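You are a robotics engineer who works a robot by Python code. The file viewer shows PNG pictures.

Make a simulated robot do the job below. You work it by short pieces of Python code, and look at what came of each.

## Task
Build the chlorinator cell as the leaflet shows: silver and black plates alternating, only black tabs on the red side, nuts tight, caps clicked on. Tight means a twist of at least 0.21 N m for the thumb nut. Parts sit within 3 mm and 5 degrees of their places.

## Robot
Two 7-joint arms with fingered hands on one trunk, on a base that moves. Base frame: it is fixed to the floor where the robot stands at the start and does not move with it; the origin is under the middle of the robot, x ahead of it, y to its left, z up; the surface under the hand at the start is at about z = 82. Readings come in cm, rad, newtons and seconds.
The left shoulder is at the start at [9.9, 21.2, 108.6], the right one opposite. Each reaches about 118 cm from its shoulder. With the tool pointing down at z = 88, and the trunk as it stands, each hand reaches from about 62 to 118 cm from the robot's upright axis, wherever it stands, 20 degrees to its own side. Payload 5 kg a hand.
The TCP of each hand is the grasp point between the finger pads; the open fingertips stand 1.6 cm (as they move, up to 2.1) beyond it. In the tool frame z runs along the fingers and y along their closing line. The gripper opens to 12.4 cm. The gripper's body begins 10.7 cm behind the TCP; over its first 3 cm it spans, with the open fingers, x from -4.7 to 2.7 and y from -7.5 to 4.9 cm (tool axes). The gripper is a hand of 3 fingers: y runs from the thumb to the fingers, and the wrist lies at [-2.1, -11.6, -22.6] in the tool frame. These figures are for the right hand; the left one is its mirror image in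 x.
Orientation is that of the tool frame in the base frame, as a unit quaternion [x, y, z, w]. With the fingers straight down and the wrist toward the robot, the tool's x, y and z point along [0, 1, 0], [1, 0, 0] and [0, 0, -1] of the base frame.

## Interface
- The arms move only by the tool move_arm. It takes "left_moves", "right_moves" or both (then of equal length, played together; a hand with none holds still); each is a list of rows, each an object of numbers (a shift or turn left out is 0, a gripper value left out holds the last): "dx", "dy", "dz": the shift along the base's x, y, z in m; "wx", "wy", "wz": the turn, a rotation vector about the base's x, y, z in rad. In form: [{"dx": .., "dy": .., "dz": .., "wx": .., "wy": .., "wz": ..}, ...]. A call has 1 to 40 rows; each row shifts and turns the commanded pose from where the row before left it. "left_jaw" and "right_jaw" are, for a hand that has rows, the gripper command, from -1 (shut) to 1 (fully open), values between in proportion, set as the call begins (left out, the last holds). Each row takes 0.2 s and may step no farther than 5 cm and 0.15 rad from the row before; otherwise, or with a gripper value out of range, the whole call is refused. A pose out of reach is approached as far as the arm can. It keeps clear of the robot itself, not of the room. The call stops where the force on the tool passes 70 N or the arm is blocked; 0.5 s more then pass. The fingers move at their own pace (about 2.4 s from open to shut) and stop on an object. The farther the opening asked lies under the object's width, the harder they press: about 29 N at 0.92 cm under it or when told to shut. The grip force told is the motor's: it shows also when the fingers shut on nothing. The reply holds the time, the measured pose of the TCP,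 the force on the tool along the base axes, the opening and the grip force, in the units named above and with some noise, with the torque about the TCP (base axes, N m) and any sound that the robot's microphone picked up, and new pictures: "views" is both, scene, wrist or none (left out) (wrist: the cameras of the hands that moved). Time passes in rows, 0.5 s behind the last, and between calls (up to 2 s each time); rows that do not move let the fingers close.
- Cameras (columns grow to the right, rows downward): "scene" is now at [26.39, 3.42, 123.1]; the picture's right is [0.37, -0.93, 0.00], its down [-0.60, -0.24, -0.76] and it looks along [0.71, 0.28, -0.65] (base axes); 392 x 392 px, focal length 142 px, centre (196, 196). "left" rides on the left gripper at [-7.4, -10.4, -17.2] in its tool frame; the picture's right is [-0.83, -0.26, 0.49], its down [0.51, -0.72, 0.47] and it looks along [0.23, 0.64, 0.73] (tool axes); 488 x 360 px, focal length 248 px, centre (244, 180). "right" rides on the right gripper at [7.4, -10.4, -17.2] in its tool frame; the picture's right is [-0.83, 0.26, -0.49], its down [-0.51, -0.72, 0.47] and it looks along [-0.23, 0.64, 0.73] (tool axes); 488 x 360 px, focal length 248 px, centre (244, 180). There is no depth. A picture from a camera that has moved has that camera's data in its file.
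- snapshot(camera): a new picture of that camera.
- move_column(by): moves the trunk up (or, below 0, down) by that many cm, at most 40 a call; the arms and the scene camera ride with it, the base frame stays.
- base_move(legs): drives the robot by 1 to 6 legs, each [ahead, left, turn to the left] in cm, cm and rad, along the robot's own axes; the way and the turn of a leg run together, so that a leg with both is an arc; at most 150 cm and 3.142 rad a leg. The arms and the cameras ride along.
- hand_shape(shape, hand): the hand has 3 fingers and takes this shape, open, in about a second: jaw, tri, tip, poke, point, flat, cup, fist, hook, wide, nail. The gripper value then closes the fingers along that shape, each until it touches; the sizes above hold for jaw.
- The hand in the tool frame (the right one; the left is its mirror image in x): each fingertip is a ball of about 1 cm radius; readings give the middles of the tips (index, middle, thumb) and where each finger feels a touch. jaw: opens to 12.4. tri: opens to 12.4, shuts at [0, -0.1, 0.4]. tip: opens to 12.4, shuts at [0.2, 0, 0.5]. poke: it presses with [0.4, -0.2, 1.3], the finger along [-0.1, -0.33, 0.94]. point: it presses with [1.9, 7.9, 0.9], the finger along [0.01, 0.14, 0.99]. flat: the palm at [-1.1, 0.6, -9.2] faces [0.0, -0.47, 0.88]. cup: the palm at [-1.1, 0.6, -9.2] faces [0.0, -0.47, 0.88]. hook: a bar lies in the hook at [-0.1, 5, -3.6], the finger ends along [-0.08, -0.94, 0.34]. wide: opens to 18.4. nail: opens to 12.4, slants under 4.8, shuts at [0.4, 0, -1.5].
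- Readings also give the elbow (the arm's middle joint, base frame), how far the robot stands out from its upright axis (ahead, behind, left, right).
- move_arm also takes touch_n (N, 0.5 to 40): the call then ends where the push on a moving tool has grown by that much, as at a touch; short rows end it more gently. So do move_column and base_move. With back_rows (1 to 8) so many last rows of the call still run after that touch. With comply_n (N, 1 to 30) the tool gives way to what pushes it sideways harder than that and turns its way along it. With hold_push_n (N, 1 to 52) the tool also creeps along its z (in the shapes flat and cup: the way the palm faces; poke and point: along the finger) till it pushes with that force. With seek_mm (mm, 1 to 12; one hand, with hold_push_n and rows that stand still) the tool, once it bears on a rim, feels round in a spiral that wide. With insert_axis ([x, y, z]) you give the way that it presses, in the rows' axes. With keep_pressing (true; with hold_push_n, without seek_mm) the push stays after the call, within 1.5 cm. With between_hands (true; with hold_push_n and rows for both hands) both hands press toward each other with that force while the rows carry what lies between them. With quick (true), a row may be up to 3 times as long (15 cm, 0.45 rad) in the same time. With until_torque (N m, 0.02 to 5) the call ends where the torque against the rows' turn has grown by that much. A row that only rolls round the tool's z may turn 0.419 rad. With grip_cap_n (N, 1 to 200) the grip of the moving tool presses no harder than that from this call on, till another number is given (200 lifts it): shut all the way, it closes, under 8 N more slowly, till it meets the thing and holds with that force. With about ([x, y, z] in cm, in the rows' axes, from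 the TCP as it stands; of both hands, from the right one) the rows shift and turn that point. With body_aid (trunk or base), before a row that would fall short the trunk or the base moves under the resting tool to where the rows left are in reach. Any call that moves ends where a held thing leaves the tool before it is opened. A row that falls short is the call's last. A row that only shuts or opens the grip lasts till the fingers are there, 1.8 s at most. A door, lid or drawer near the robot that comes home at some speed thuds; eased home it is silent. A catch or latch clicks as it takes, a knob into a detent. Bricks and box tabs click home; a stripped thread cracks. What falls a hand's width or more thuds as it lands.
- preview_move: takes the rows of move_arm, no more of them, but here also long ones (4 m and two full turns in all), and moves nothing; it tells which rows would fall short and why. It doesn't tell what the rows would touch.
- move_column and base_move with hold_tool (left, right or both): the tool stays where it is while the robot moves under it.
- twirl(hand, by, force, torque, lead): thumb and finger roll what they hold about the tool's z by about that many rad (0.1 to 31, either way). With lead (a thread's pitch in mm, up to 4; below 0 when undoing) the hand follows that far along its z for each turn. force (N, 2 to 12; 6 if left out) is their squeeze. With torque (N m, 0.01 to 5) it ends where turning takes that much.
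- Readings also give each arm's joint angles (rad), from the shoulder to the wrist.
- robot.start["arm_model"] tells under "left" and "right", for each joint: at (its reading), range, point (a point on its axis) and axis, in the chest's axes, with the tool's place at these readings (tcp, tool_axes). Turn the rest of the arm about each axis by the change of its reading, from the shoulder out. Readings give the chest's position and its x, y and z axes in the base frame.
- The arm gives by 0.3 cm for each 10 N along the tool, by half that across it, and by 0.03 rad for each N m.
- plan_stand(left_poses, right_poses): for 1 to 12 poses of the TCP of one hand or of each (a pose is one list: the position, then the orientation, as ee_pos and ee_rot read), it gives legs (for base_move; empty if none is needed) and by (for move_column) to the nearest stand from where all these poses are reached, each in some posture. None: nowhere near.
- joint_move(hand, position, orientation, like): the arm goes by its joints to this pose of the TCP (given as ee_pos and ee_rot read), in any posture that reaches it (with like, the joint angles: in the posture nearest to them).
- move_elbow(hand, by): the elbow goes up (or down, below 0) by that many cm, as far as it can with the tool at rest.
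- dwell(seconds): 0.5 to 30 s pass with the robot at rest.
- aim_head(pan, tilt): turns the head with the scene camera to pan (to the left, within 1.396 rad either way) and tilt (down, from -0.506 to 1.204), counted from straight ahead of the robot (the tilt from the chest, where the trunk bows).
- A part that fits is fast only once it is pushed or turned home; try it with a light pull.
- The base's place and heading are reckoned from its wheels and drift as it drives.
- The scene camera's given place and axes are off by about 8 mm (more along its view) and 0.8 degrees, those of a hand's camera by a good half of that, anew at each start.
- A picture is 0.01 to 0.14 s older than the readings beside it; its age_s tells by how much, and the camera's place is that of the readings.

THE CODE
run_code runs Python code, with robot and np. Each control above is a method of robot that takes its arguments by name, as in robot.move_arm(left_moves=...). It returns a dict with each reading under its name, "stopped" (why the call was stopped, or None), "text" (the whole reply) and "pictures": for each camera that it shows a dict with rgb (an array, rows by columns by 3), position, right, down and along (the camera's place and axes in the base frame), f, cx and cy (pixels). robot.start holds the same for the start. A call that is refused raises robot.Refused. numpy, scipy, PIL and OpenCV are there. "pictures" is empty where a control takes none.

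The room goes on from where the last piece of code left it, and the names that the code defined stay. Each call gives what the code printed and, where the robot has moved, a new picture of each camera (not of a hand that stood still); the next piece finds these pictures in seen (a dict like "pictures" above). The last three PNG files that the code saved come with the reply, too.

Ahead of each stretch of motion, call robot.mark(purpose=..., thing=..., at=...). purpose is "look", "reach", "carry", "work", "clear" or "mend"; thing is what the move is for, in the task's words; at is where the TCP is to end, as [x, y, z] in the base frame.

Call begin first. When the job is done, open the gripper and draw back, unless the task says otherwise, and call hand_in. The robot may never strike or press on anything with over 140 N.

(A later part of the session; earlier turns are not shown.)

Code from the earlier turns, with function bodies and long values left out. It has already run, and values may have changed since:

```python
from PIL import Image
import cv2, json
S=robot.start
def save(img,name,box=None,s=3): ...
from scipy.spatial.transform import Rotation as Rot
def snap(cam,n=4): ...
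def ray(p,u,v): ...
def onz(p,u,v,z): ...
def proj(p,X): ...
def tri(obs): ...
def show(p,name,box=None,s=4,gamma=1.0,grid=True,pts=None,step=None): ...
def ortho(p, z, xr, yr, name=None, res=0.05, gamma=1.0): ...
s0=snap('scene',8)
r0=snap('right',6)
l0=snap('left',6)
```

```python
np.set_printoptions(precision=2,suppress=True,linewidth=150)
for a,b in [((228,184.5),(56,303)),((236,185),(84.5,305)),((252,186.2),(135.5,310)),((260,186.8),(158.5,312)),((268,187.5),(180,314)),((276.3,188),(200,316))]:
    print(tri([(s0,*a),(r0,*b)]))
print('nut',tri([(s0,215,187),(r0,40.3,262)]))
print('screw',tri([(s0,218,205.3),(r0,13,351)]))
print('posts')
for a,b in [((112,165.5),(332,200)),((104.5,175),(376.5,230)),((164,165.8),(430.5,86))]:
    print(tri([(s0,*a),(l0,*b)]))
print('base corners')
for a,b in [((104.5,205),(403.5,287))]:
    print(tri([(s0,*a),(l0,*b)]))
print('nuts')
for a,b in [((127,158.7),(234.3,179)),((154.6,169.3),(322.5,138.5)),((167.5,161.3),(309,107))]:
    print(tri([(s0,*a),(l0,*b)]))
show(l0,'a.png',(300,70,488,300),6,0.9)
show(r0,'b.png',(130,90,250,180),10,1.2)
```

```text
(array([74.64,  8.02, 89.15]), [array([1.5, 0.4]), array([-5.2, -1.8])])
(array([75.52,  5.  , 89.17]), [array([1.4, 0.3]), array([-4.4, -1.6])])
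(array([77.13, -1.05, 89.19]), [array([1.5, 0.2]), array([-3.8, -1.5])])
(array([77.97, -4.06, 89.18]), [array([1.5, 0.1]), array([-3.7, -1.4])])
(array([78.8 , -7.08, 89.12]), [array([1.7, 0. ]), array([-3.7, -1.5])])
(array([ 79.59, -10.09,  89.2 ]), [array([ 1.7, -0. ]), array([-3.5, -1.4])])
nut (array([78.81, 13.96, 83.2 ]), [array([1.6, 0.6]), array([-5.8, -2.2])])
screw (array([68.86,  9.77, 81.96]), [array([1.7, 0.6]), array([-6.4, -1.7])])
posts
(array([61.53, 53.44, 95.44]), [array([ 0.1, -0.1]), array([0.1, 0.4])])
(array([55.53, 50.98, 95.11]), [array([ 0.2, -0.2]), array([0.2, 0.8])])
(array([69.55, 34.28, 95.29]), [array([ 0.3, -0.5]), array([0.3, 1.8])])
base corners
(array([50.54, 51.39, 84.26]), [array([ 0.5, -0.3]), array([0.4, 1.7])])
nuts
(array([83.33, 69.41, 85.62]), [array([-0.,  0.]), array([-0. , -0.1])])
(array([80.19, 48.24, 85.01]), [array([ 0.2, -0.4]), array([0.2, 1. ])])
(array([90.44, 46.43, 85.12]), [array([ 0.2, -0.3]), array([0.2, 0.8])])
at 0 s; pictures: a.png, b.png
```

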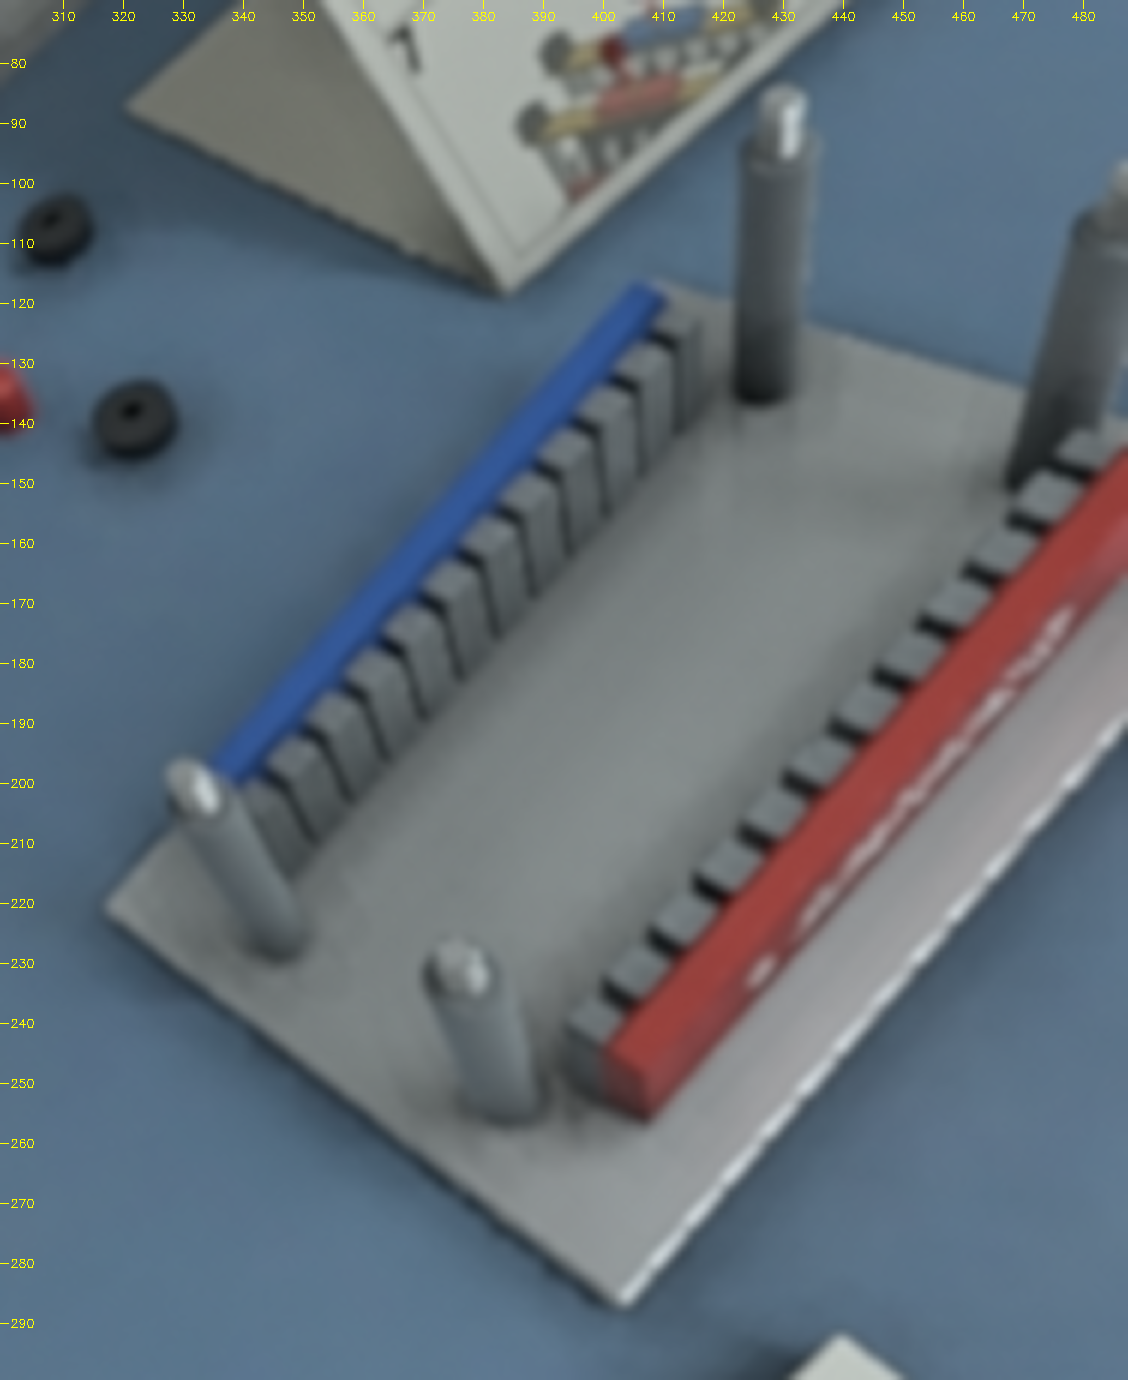

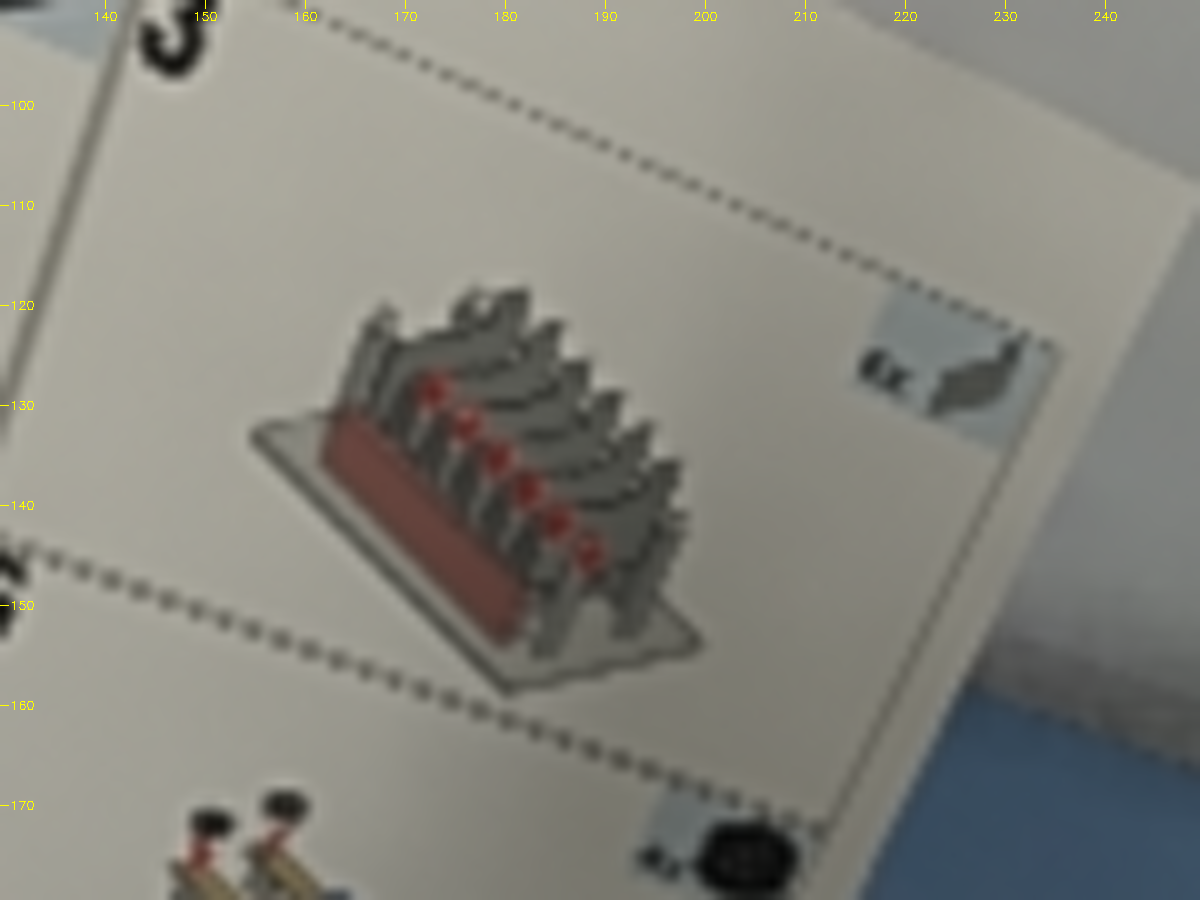

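```python
from scipy.optimize import least_squares
AM=S['arm_model']
def Ryaw(phi_deg,tilt_y=0,tilt_x=0):
    p=np.radians(phi_deg); y=np.array([np.cos(p),np.sin(p),0]); z=np.array([0,0,-1.]); x=np.cross(y,z)
    R=np.stack([x,y,z],1)
    return R@Rot.from_rotvec([0,np.radians(tilt_y),0]).as_matrix()@Rot.from_rotvec([np.radians(tilt_x),0,0]).as_matrix()
def rotm(a,t):
    K=np.array([[0,-a[2],a[1]],[a[2],0,-a[0]],[-a[1],a[0],0]]); return np.eye(3)+np.sin(t)*K+(1-np.cos(t))*K@K
def fk(hand,q,chest):
    m=AM[hand]; R=np.eye(3); t=np.zeros(3); pts=[];axs=[]
    for i in range(7):
        a=np.array(m['axis'][i]); a=a/np.linalg.norm(a); p=np.array(m['point'][i])
        pts.append(R@p+t); axs.append(R@a)
        Ri=rotm(a,q[i]-m['at'][i]); t=R@(p-Ri@p)+t; R=R@Ri
    P=R@np.array(m['tcp'])+t; Rt=R@np.array(m['tool_axes']).T
    c,C=chest
    return c+C@P, C@Rt, np.array([c+C@p for p in pts]), np.array([C@a for a in axs])
def chest_of(r): return np.array(r['chest position']),np.array(r['chest axes']).T
ch0=chest_of(S)
for h in ['left','right']:
    P,R,pts,_=fk(h,S[h+'_joint angles'],ch0); print(P,S[h+'_ee_pos'],Rot.from_matrix(R).as_quat(),pts[3],pts[5])
def ik(hand,P,R,chest,q0,iters=80):
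    rg=np.array(AM[hand]['range']); q=np.clip(np.array(q0,float),rg[:,0],rg[:,1]); mid=rg.mean(1); half=(rg[:,1]-rg[:,0])/2
    for it in range(iters):
        p,r,pts,ax=fk(hand,q,chest)
        e=np.r_[(P-p)/30,Rot.from_matrix(R@r.T).as_rotvec()]
        J=np.r_[np.cross(ax,p-pts).T/30,ax.T]
        Jp=J.T@np.linalg.inv(J@J.T+1e-3*np.eye(6))
        g=-((q-mid)/half)**5*0.15*(it<iters-15)
        dq=Jp@e+(np.eye(7)-Jp@J)@g
        n=np.abs(dq).max(); 
        if n>0.4: dq*=0.4/n
        q=np.clip(q+dq,rg[:,0],rg[:,1])
    p,r,pts,ax=fk(hand,q,chest)
    err=np.linalg.norm(P-p)+30*np.linalg.norm(Rot.from_matrix(R@r.T).as_rotvec())
    return q,err,np.min(np.minimum(q-rg[:,0],rg[:,1]-q)),pts
for h,P0 in [('right',[70,-8,93]),('right',[63,44,95]),('left',[70,-8,93]),('left',[63,44,95])]:
    print(h,P0)
    for sgn in (1,-1):
        q=S[h+'_joint angles']
        for phi in range(0,sgn*136,sgn*15):
            q,err,mg,pts=ik(h,np.array(P0,float),Ryaw(phi),ch0,q,50)
            if abs(phi)>=60 or phi==0: print('  ',phi,round(err,1),round(mg,2),q,pts[3])
for u,v in [(96,151.3),(45,185),(0,213),(375,264),(297,165),(0,223)]:
    print((u,v),onz(s0,u,v,83))
```

```text
[ 55.67  61.55 109.69] [55.57, 61.49, 109.66] [0.71 0.71 0.   0.  ] [ 13.1   68.41 100.9 ] [ 44.07  63.69 132.23]
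[ 82.5   -4.35 112.74] [82.47, -4.38, 112.66] [ 0.71  0.71 -0.    0.  ] [ 56.02 -33.51 103.54] [ 70.94  -6.46 135.29]
right [70, -8, 93]
   0 0.0 0.36 [ 2.09  0.76 -1.28  2.15  0.99 -1.64  1.29] [ 46.82 -51.7  105.52]
   60 0.0 0.53 [ 1.98  0.85 -1.14  1.98  1.51 -1.23  0.05] [ 43.47 -54.95 102.64]
   75 0.0 0.62 [ 1.96  0.82 -1.1   1.9   1.67 -1.27 -0.28] [ 44.4  -53.83 101.71]
   90 0.0 0.64 [ 1.96  0.77 -1.09  1.81  1.82 -1.36 -0.57] [ 45.78 -52.22 101.34]
   105 0.0 0.54 [ 1.98  0.72 -1.12  1.72  1.94 -1.47 -0.84] [ 47.38 -50.4  101.89]
   120 0.0 0.43 [ 2.03  0.68 -1.18  1.64  2.04 -1.58 -1.09] [ 49.02 -48.51 103.41]
   135 0.0 0.33 [ 2.1   0.63 -1.28  1.56  2.13 -1.68 -1.33] [ 50.56 -46.53 105.66]
   0 0.0 0.36 [ 2.09  0.76 -1.28  2.15  0.99 -1.64  1.29] [ 46.82 -51.7  105.52]
   -60 0.0 0.15 [ 2.58  0.5  -1.85  1.96  1.42 -1.86  2.42] [ 50.92 -41.04 123.75]
   -75 0.0 0.14 [ 2.63  0.43 -1.93  1.87  1.59 -1.87  2.63] [ 51.28 -38.15 126.12]
   -90 0.0 0.14 [ 2.67  0.37 -2.01  1.79  1.77 -1.87  2.82] [ 51.37 -35.56 128.11]
   -105 0.0 0.01 [ 2.72  0.32 -2.1   1.7   1.95 -1.84  3.  ] [ 51.23 -33.24 129.9 ]
   -120 0.6 0.0 [ 2.9   0.14 -2.42  1.62  2.31 -1.64  3.  ] [ 48.13 -25.51 137.38]
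   -135 5.8 0.0 [ 2.97  0.02 -2.57  1.55  2.59 -1.57  3.  ] [ 46.58 -20.29 139.62]
right [63, 44, 95]
   0 0.0 0.07 [ 2.37 -0.33 -1.53  1.36  1.08 -1.66  1.66] [ 53.45  -2.36 116.09]
   60 0.0 0.25 [ 2.2  -0.15 -1.38  1.45  1.2  -1.21  0.58] [ 56.73 -10.57 109.36]
   75 0.0 0.25 [ 2.17 -0.15 -1.34  1.39  1.36 -1.16  0.24] [ 56.76 -10.69 108.09]
   90 0.0 0.23 [ 2.15 -0.17 -1.31  1.31  1.53 -1.17 -0.12] [ 56.53  -9.81 107.3 ]
   105 0.0 0.19 [ 2.15 -0.21 -1.29  1.19  1.69 -1.24 -0.47] [ 56.04  -7.95 107.06]
   120 0.0 0.13 [ 2.15 -0.27 -1.27  1.05  1.83 -1.36 -0.8 ] [ 55.19  -5.25 107.55]
   135 0.0 0.06 [ 2.18 -0.34 -1.28  0.88  1.94 -1.51 -1.11] [ 53.82  -1.76 108.74]
   0 0.0 0.07 [ 2.37 -0.33 -1.53  1.36  1.08 -1.66  1.66] [ 53.45  -2.36 116.09]
   -60 20.4 0.0 [ 2.48 -0.4  -1.68  0.9   1.52 -2.01  2.43] [ 51.02   0.8  120.13]
   -75 26.1 0.0 [ 2.52 -0.4  -1.78  0.77  1.73 -2.01  2.61] [ 50.65   0.75 121.46]
   -90 31.2 0.0 [ 2.54 -0.4  -1.87  0.65  1.92 -2.01  2.8 ] [ 50.63   0.67 121.65]
   -105 31.2 0.0 [ 2.54 -0.4  -1.94  0.61  2.1  -2.01  3.  ] [ 50.71   0.6  121.54]
   -120 30.1 0.0 [ 2.6  -0.4  -2.17  0.58  2.46 -2.01  3.  ] [ 50.23   0.24 123.48]
   -135 34.3 0.0 [ 2.67 -0.4  -2.45  0.55  2.86 -1.99  3.  ] [ 49.7   -0.38 125.65]
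left [70, -8, 93]
   0 12.5 0.0 [-0.69  2.57  1.45  2.01  1.12 -1.47  1.62] [ 50.78  44.24 118.78]
   60 31.1 0.0 [-0.73  2.57  1.48  1.83  1.43 -2.01  2.58] [ 51.13  44.24 117.27]
   75 33.9 0.0 [-0.7   2.57  1.43  1.76  1.59 -2.01  2.82] [ 50.89  44.25 118.31]
   90 34.7 0.0 [-0.68  2.57  1.41  1.69  1.74 -2.01  3.  ] [ 50.78  44.26 118.73]
   105 32.4 0.0 [-0.61  2.57  1.3   1.63  1.94 -1.95  3.  ] [ 49.97  44.33 121.46]
   120 34.7 0.0 [-0.45  2.57  1.08  1.6   2.18 -1.75  3.  ] [ 47.72  44.57 126.77]
   135 38.7 0.0 [-0.32  2.57  0.88  1.59  2.43 -1.57  3.  ] [ 45.19  44.92 130.93]
   0 12.5 0.0 [-0.69  2.57  1.45  2.01  1.12 -1.47  1.62] [ 50.78  44.24 118.78]
   -60 0.6 0.0 [-0.61  2.57  1.32  1.9   1.61 -0.8   0.32] [ 50.04  44.31 121.26]
   -75 0.9 0.0 [-0.66  2.57  1.36  1.83  1.86 -0.82 -0.12] [ 50.53  44.29 119.66]
   -90 2.9 0.0 [-0.72  2.57  1.42  1.74  2.05 -0.92 -0.51] [ 51.09  44.25 117.42]
   -105 6.7 0.0 [-0.77  2.57  1.48  1.65  2.18 -1.07 -0.82] [ 51.44  44.24 115.62]
   -120 11.4 0.0 [-0.79  2.57  1.51  1.56  2.26 -1.24 -1.09] [ 51.61  44.23 114.55]
   -135 16.6 0.0 [-0.81  2.57  1.52  1.49  2.31 -1.4  -1.32] [ 51.69  44.23 113.99]
left [63, 44, 95]
   0 0.0 0.34 [ 0.65  1.69  0.12  2.17  1.35 -1.1   0.7 ] [ 13.37  68.65 114.67]
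   60 0.0 0.32 [ 0.25  2.11  0.35  2.2   1.32 -1.43  1.97] [ 22.62  61.48 131.4 ]
   75 0.0 0.37 [ 0.18  2.2   0.39  2.15  1.43 -1.52  2.19] [ 25.61  59.14 133.46]
   90 0.0 0.29 [ 0.13  2.27  0.41  2.08  1.57 -1.59  2.4 ] [ 28.28  56.77 135.09]
   105 0.0 0.22 [ 0.09  2.34  0.4   2.    1.73 -1.63  2.58] [ 30.55  54.49 136.37]
   120 0.0 0.16 [ 0.06  2.4   0.38  1.92  1.89 -1.65  2.74] [ 32.42  52.34 137.39]
   135 0.0 0.1 [ 0.04  2.46  0.33  1.83  2.06 -1.66  2.89] [ 33.94  50.37 138.22]
   0 0.0 0.34 [ 0.65  1.69  0.12  2.17  1.35 -1.1   0.7 ] [ 13.37  68.65 114.67]
   -60 0.0 0.64 [ 0.16  1.72  0.55  1.87  2.15 -1.11 -0.76] [ 16.78  68.18 115.43]
   -75 0.0 0.59 [-0.06  1.77  0.76  1.79  2.28 -1.24 -1.05] [ 19.41  67.64 115.97]
   -90 0.0 0.51 [-0.23  1.82  0.91  1.72  2.35 -1.38 -1.29] [ 22.3   66.88 116.45]
   -105 0.0 0.47 [-0.31  1.88  0.97  1.65  2.39 -1.52 -1.52] [ 25.19  65.85 117.22]
   -120 0.0 0.36 [-0.34  1.95  0.98  1.61  2.41 -1.65 -1.74] [ 27.89  64.58 118.45]
   -135 0.0 0.25 [-0.33  2.02  0.93  1.58  2.41 -1.75 -1.96] [ 30.24  63.1  120.15]
(96, 151.3) [ 88.44 101.8   83.  ]
(45, 185) [50.87 90.6  83.  ]
(0, 213) [33.17 86.36 83.  ]
(375, 264) [ 61.27 -36.32  83.  ]
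(297, 165) [117.41 -23.68  83.  ]
(0, 223) [30.57 79.93 83.  ]
at 0 s; pictures: none, as the robot has not moved
```

```python
def pose(r,h): return np.array(r[h+'_ee_pos'],float),Rot.from_quat(r[h+'_ee_rot']).as_matrix()
def row(dp,w): return dict(dx=float(dp[0]/100),dy=float(dp[1]/100),dz=float(dp[2]/100),wx=float(w[0]),wy=float(w[1]),wz=float(w[2]))
def prev_yaw(h,P0,phi0,way):
    rows=[];P=np.array(P0,float);ph=phi0
    for Q,f in way:
        Q=np.array(Q,float); n=max(1,int(np.ceil(abs(f-ph)/60)))
        for i in range(n): rows.append(row((Q-P)/n,[0,0,np.radians(f-ph)/n]))
        P=Q;ph=f
    r=robot.preview_move(**{h+'_moves':rows}); print(r['text'][:700]); return r
Pr=S['right_ee_pos']
r=prev_yaw('right',Pr,0,[([67.4,6,100],-75),([67.4,6,90],-75),([67.4,6,102],-75),([63,51,104],113),([63,51,92],113)])
print(r.keys())
r=prev_yaw('right',Pr,0,[([75.7,-24,100],105),([75.7,-24,90],105),([75.7,-24,102],105),([57,48,104],113),([57,48,92],113)])
r=prev_yaw('right',Pr,0,[([56,5,100],10),([56,5,85],10),([56,5,100],10),([65,44,102],23),([65,44,95],23)])
Pl=S['left_ee_pos']
r=prev_yaw('left',Pl,0,[([46,58,100],20),([46,58,85],20),([46,58,100],20),([62,43,102],23),([62,43,92],23)])
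r=prev_yaw('left',Pl,0,[([68,78,100],0),([68,78,85],0),([68,78,100],0),([59,41,102],23),([59,41,95],23)])
```

```text
every row is in reach
right fingertips at the last pose, as now bent (base frame): [[59.4, 57.2, 91.7], [61.7, 58.2, 91.6], [65.8, 44.4, 91.9]]
dict_keys(['stopped', 'text', 'every row is in reach', 'right fingertips at the last pose, as now bent (base frame)', 'pictures'])
every row is in reach
right fingertips at the last pose, as now bent (base frame): [[53.4, 54.2, 91.7], [55.7, 55.2, 91.6], [59.8, 41.4, 91.9]]
every row is in reach
right fingertips at the last pose, as now bent (base frame): [[71.2, 47.6, 94.7], [72.3, 45.3, 94.6], [58.4, 41.2, 94.9]]
every row is in reach
left fingertips at the last pose, as now bent (base frame): [[68.9, 45.0, 91.6], [67.9, 47.3, 91.5], [55.4, 40.3, 91.8]]
every row is in reach
left fingertips at the last pose, as now bent (base frame): [[65.9, 43.0, 94.6], [64.9, 45.3, 94.5], [52.4, 38.3, 94.8]]
at 0 s; pictures: scene
```

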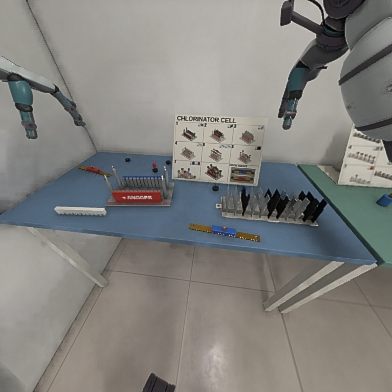

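```python
LOG=[]; PIC={'s0':s0,'r0':r0,'l0':l0}
last=S
def ang(R):
    # R = Ryaw(phi,ty,tx)
    M=Ryaw(0).T@R
    a,b,c=Rot.from_matrix(M).as_euler('ZYX',degrees=True)
    return np.array([-a,b,c])
assert np.allclose(ang(Ryaw(40,3,-2)),[40,3,-2])
def brief(r,h):
    P,R=pose(r,h)
    print(f"t={r['t']:.1f} {h} P={P} ang={ang(R)} F={np.array(r[h+'_contact_force'])} T={np.array(r[h+'_torque'])} open={r[h+'_opening']} grip={r[h+'_finger_force']} stop={r['stopped']}")
    known=('t:','left_','right_','trunk','robot x','stands','chest','head pan')
    for l in r['text'].split('\n'):
        if l and not l.startswith(known): print('   >',l)
def path_rows(P0,A0,way,vp=4.0,vr=0.14,rnd=2.0,ease=True):
    pts=[np.r_[P0,A0]]
    for w in way:
        Q=np.array(w[0],float); a=w[1] if len(w)>1 and w[1] is not None else pts[-1][3:]
        a=np.array([a,0,0],float) if np.isscalar(a) else np.array(a,float)
        pts.append(np.r_[Q,a])
    pts=np.array(pts); dense=[pts[0]]
    for i in range(1,len(pts)):
        if i<len(pts)-1 and rnd>0:
            l0_=max(np.linalg.norm((pts[i]-pts[i-1])[:3]),1e-6); l1_=max(np.linalg.norm((pts[i+1]-pts[i])[:3]),1e-6)
            a=pts[i]+(pts[i-1]-pts[i])*min(0.45,rnd/l0_); b=pts[i]+(pts[i+1]-pts[i])*min(0.45,rnd/l1_)
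            for t in np.linspace(0,1,12): dense.append((1-t)**2*a+2*t*(1-t)*pts[i]+t*t*b)
        else: dense.append(pts[i])
    dense=np.array(dense); d=np.diff(dense,axis=0)
    c=np.maximum(np.linalg.norm(d[:,:3],axis=1)/vp,np.radians(np.linalg.norm(d[:,3:],axis=1))/vr)+1e-9
    s=np.r_[0,np.cumsum(c)]; L=s[-1]
    if ease and L>1.0:
        n=int(np.ceil(L+1.0)); w=np.ones(n); w[0]=w[-1]=0.5
    else: n=max(1,int(np.ceil(L))); w=np.ones(n)
    ss=np.r_[0,np.cumsum(w)]/w.sum()*L
    X=np.stack([np.interp(ss,s,dense[:,k]) for k in range(6)],1)
    rows=[]
    for a,b in zip(X[:-1],X[1:]):
        rows.append(row(b[:3]-a[:3],Rot.from_matrix(Ryaw(*b[3:])@Ryaw(*a[3:]).T).as_rotvec()))
    return rows
def state(n=4):
    global last
    rs=[robot.snapshot(camera='scene') for _ in range(n)]
    return rs
def jawv(w): return float(np.clip(w/12.4*2-1,-1,1))
def mv(h,rows,**kw):
    global last
    if 'jaw' in kw: kw[h+'_jaw']=kw.pop('jaw')
    r=robot.move_arm(**{h+'_moves':rows},**kw); last=r; LOG.append((h,r)); brief(r,h); return r
def go(h,way,vp=4.0,vr=0.14,rnd=2.0,ease=True,still=0,frm=None,**kw):
    P,R=frm if frm is not None else pose(last,h)
    rows=path_rows(P,ang(R),way,vp,vr,rnd,ease)+[row([0,0,0],[0,0,0])]*still
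    while len(rows)>40:
        r=mv(h,rows[:30],**kw); rows=rows[30:]
        if r['stopped']: return r
    return mv(h,rows,**kw)
r=robot.snapshot(camera='right'); print(r.keys()); print(r['text'])
robot.mark(purpose='reach',thing='black plate',at=[75.7,-24,91])
last=robot.hand_shape(shape='tip',hand='right'); print(last['text'])
go('right',[([80.3,-11,110],35)],jaw=jawv(1.4))
print(last['right_fingertips'])
PIC['r1']=snap('right',4); show(PIC['r1'],'a.png',s=3)
```

```text
dict_keys(['stopped', 'text', 'taken', 'pictures'])
taken
t: 0.9
left_ee_pos: [55.57, 61.49, 109.66]
left_ee_rot: [0.707, 0.707, 0.0, 0.0]
left_contact_force: [0.1, 0.3, 0.7]
left_torque: [0.0, -0.01, -0.02]
left_opening: 12.36
left_finger_force: 0.1
left_shape: jaw
left_fingertips: [[-0.88, 7.17, 0.36], [1.54, 7.06, 0.46], [0.04, -7.18, 0.16]]
left_joint angles: [0.686, 1.356, 0.707, 1.901, 1.435, -1.726, 0.188]
left_elbow: [13.45, 68.32, 100.88]
right_ee_pos: [82.47, -4.39, 112.67]
right_ee_rot: [0.707, 0.707, 0.0, 0.0]
right_contact_force: [-0.1, -0.6, -0.7]
right_torque: [0.0, -0.02, -0.01]
right_opening: 11.91
right_finger_force: 0.1
right_shape: tip
right_fingertips: [[0.09, 6.73, 0.4], [-1.3, -0.35, -5.06], [-0.08, -7.23, 0.15]]
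right_joint angles: [2.032, 0.309, -0.702, 1.637, 0.742, -2.011, 0.775]
right_elbow: [56.2, -33.64, 103.53]
trunk travel left (down, up): [-27.5, 28.8]
robot x, y, heading: [0.03, 0.29, -0.0]
stands out: [90.5, 29.7, 75.9, 42.6]
chest position: [8.33, 0.0, 109.84]
chest axes: [[0.8074, 0.0, -0.59], [0.0, 1.0, 0.0], [0.59, 0.0, 0.8074]]
head pan, tilt: [0.379, 0.709]
t=2.6 right P=[ 80.36 -10.98 110.16] ang=[35.08  0.06 -0.36] F=[ 0.6  0.1 -0.5] T=[ 0.02  0.04 -0.03] open=2.88 grip=0.4 stop=None
   > right joints allow a turn about the tool's z of: [2.967, -2.094]
[[0.2, 2.17, 0.48], [-1.32, -0.52, -5.68], [-0.03, -2.78, 0.35]]
at 3 s; pictures: scene, right, a.png
```

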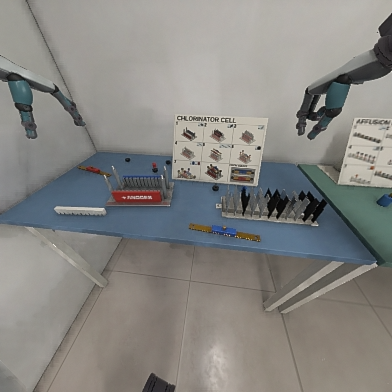

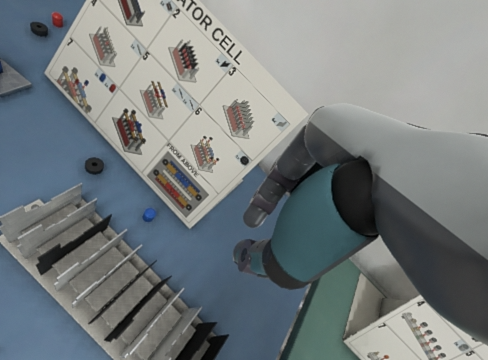

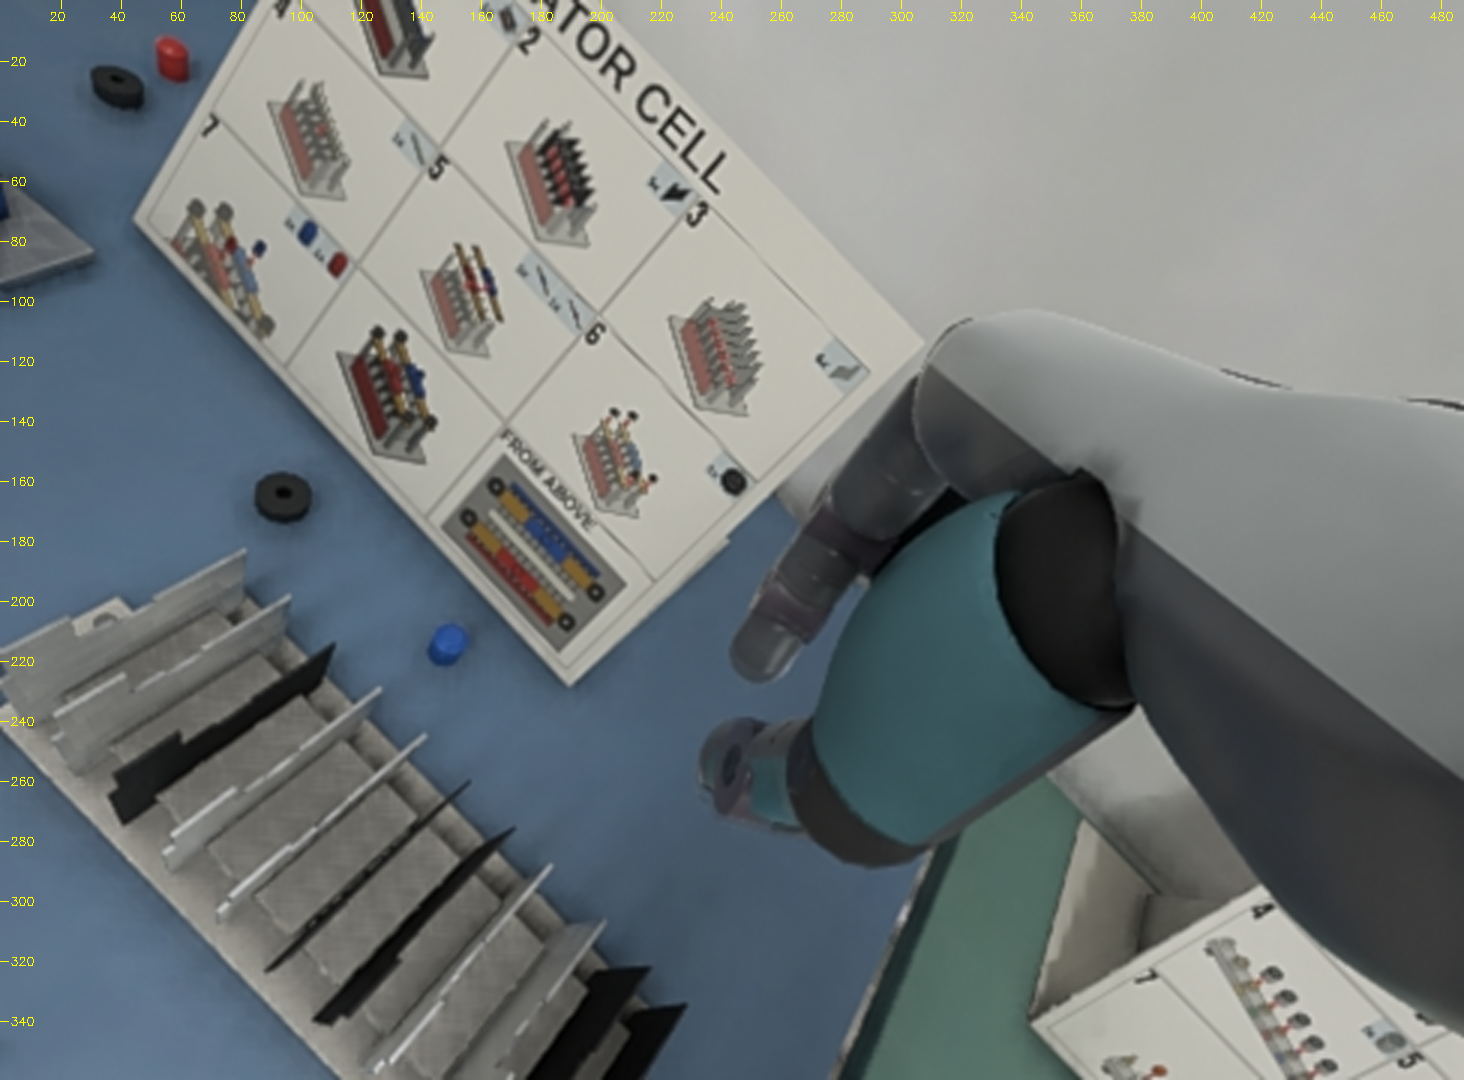

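```python
def campose(p):
    M=np.stack([p['right'],p['down'],p['along']],1); U,_,Vt=np.linalg.svd(M); return np.array(p['position'],float),U@Vt
EXT={}
for h,k in (('right','r0'),('left','l0')):
    P,R=pose(S,h); c,C=campose(PIC[k]); EXT[h]=(R.T@(c-P),R.T@C); print(EXT[h])
def tcp_of(p,h):
    c,C=campose(p); R=C@EXT[h][1].T; return c-R@EXT[h][0],R
P,R=tcp_of(PIC['r1'],'right'); print(P,ang(R), last['right_ee_rot'], S['right_ee_pos'])
go('right',[([78,-17.5,107],70)],frm=(P,R))
PIC['r2']=snap('right',4); show(PIC['r2'],'a.png',s=3)
P,R=tcp_of(PIC['r2'],'right'); print(P,ang(R))
```

```text
(array([  7.38, -10.35, -17.23]), array([[-0.83, -0.51, -0.23],
       [ 0.26, -0.72,  0.64],
       [-0.49,  0.47,  0.73]]))
(array([ -7.38, -10.38, -17.35]), array([[-0.83,  0.51,  0.23],
       [-0.26, -0.72,  0.64],
       [ 0.49,  0.47,  0.73]]))
[ 80.31 -10.98 110.17] [34.88  0.21 -0.42] [0.461, 0.887, 0.003, 0.001] [82.47, -4.38, 112.66]
t=4.7 right P=[ 78.01 -17.48 106.91] ang=[70.19 -0.02  0.11] F=[ 0.  -0.1  0.4] T=[0.   0.01 0.01] open=1.18 grip=0.1 stop=None
   > right joints allow a turn about the tool's z of: [3.665, -2.269]
[ 78.05 -17.58 106.83] [70.14  0.05  0.16]
at 5 s; pictures: scene, right, a.png
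```

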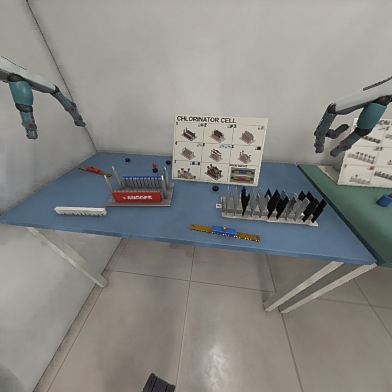

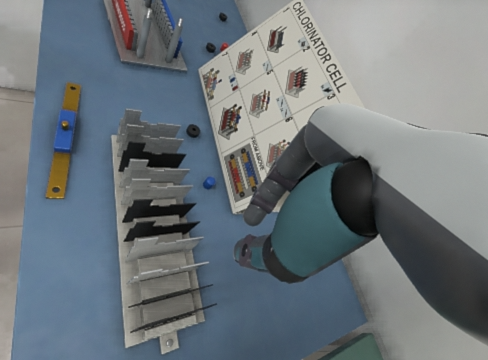

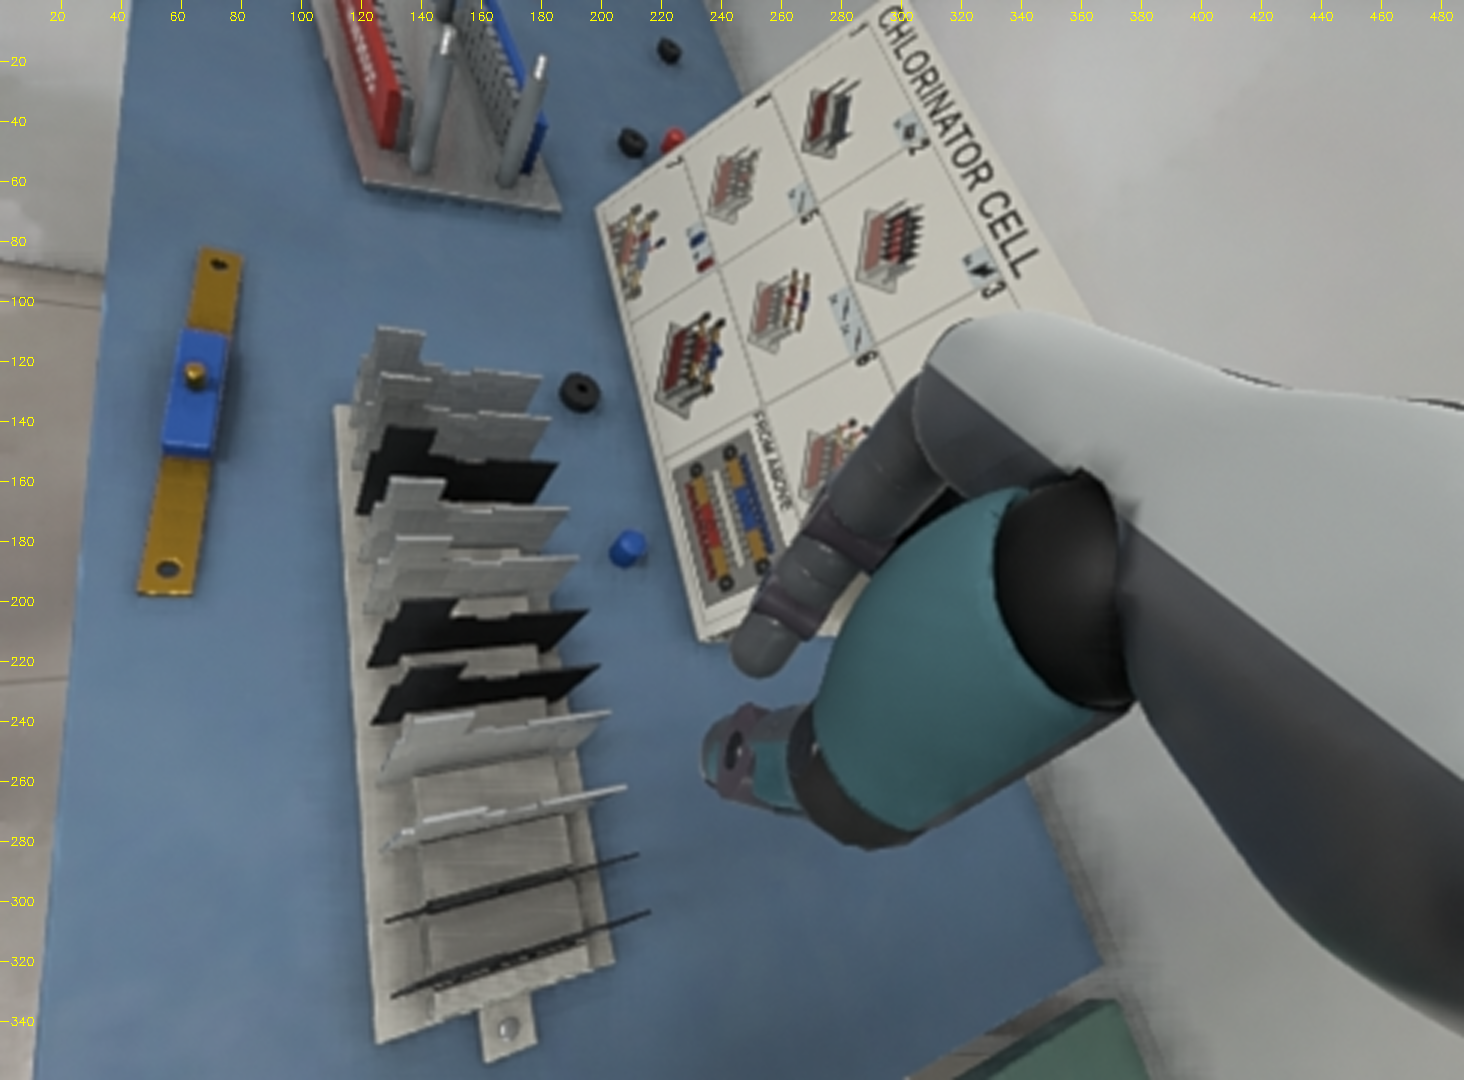

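```python
for i in range(4):
    p=robot.snapshot(camera='right')['pictures']['right']; P,R=tcp_of(p,'right'); print(P,ang(R),p['position'])
show(PIC['r2'],'a.png',(105,100,225,230),10,0.9)
show(PIC['r2'],'b.png',(110,225,230,360),10,0.9)
show(PIC['r1'],'c.png',(0,150,240,360),6,0.9)
```

```text
[ 78.05 -17.58 106.83] [70.14  0.05  0.16] [ 67.62 -24.77 124.1 ]
[ 78.05 -17.58 106.83] [70.14  0.05  0.16] [ 67.62 -24.77 124.1 ]
[ 78.05 -17.58 106.83] [70.14  0.05  0.16] [ 67.62 -24.77 124.1 ]
[ 78.05 -17.58 106.83] [70.14  0.05  0.16] [ 67.62 -24.77 124.1 ]
at 5 s; pictures: a.png, b.png, c.png
```

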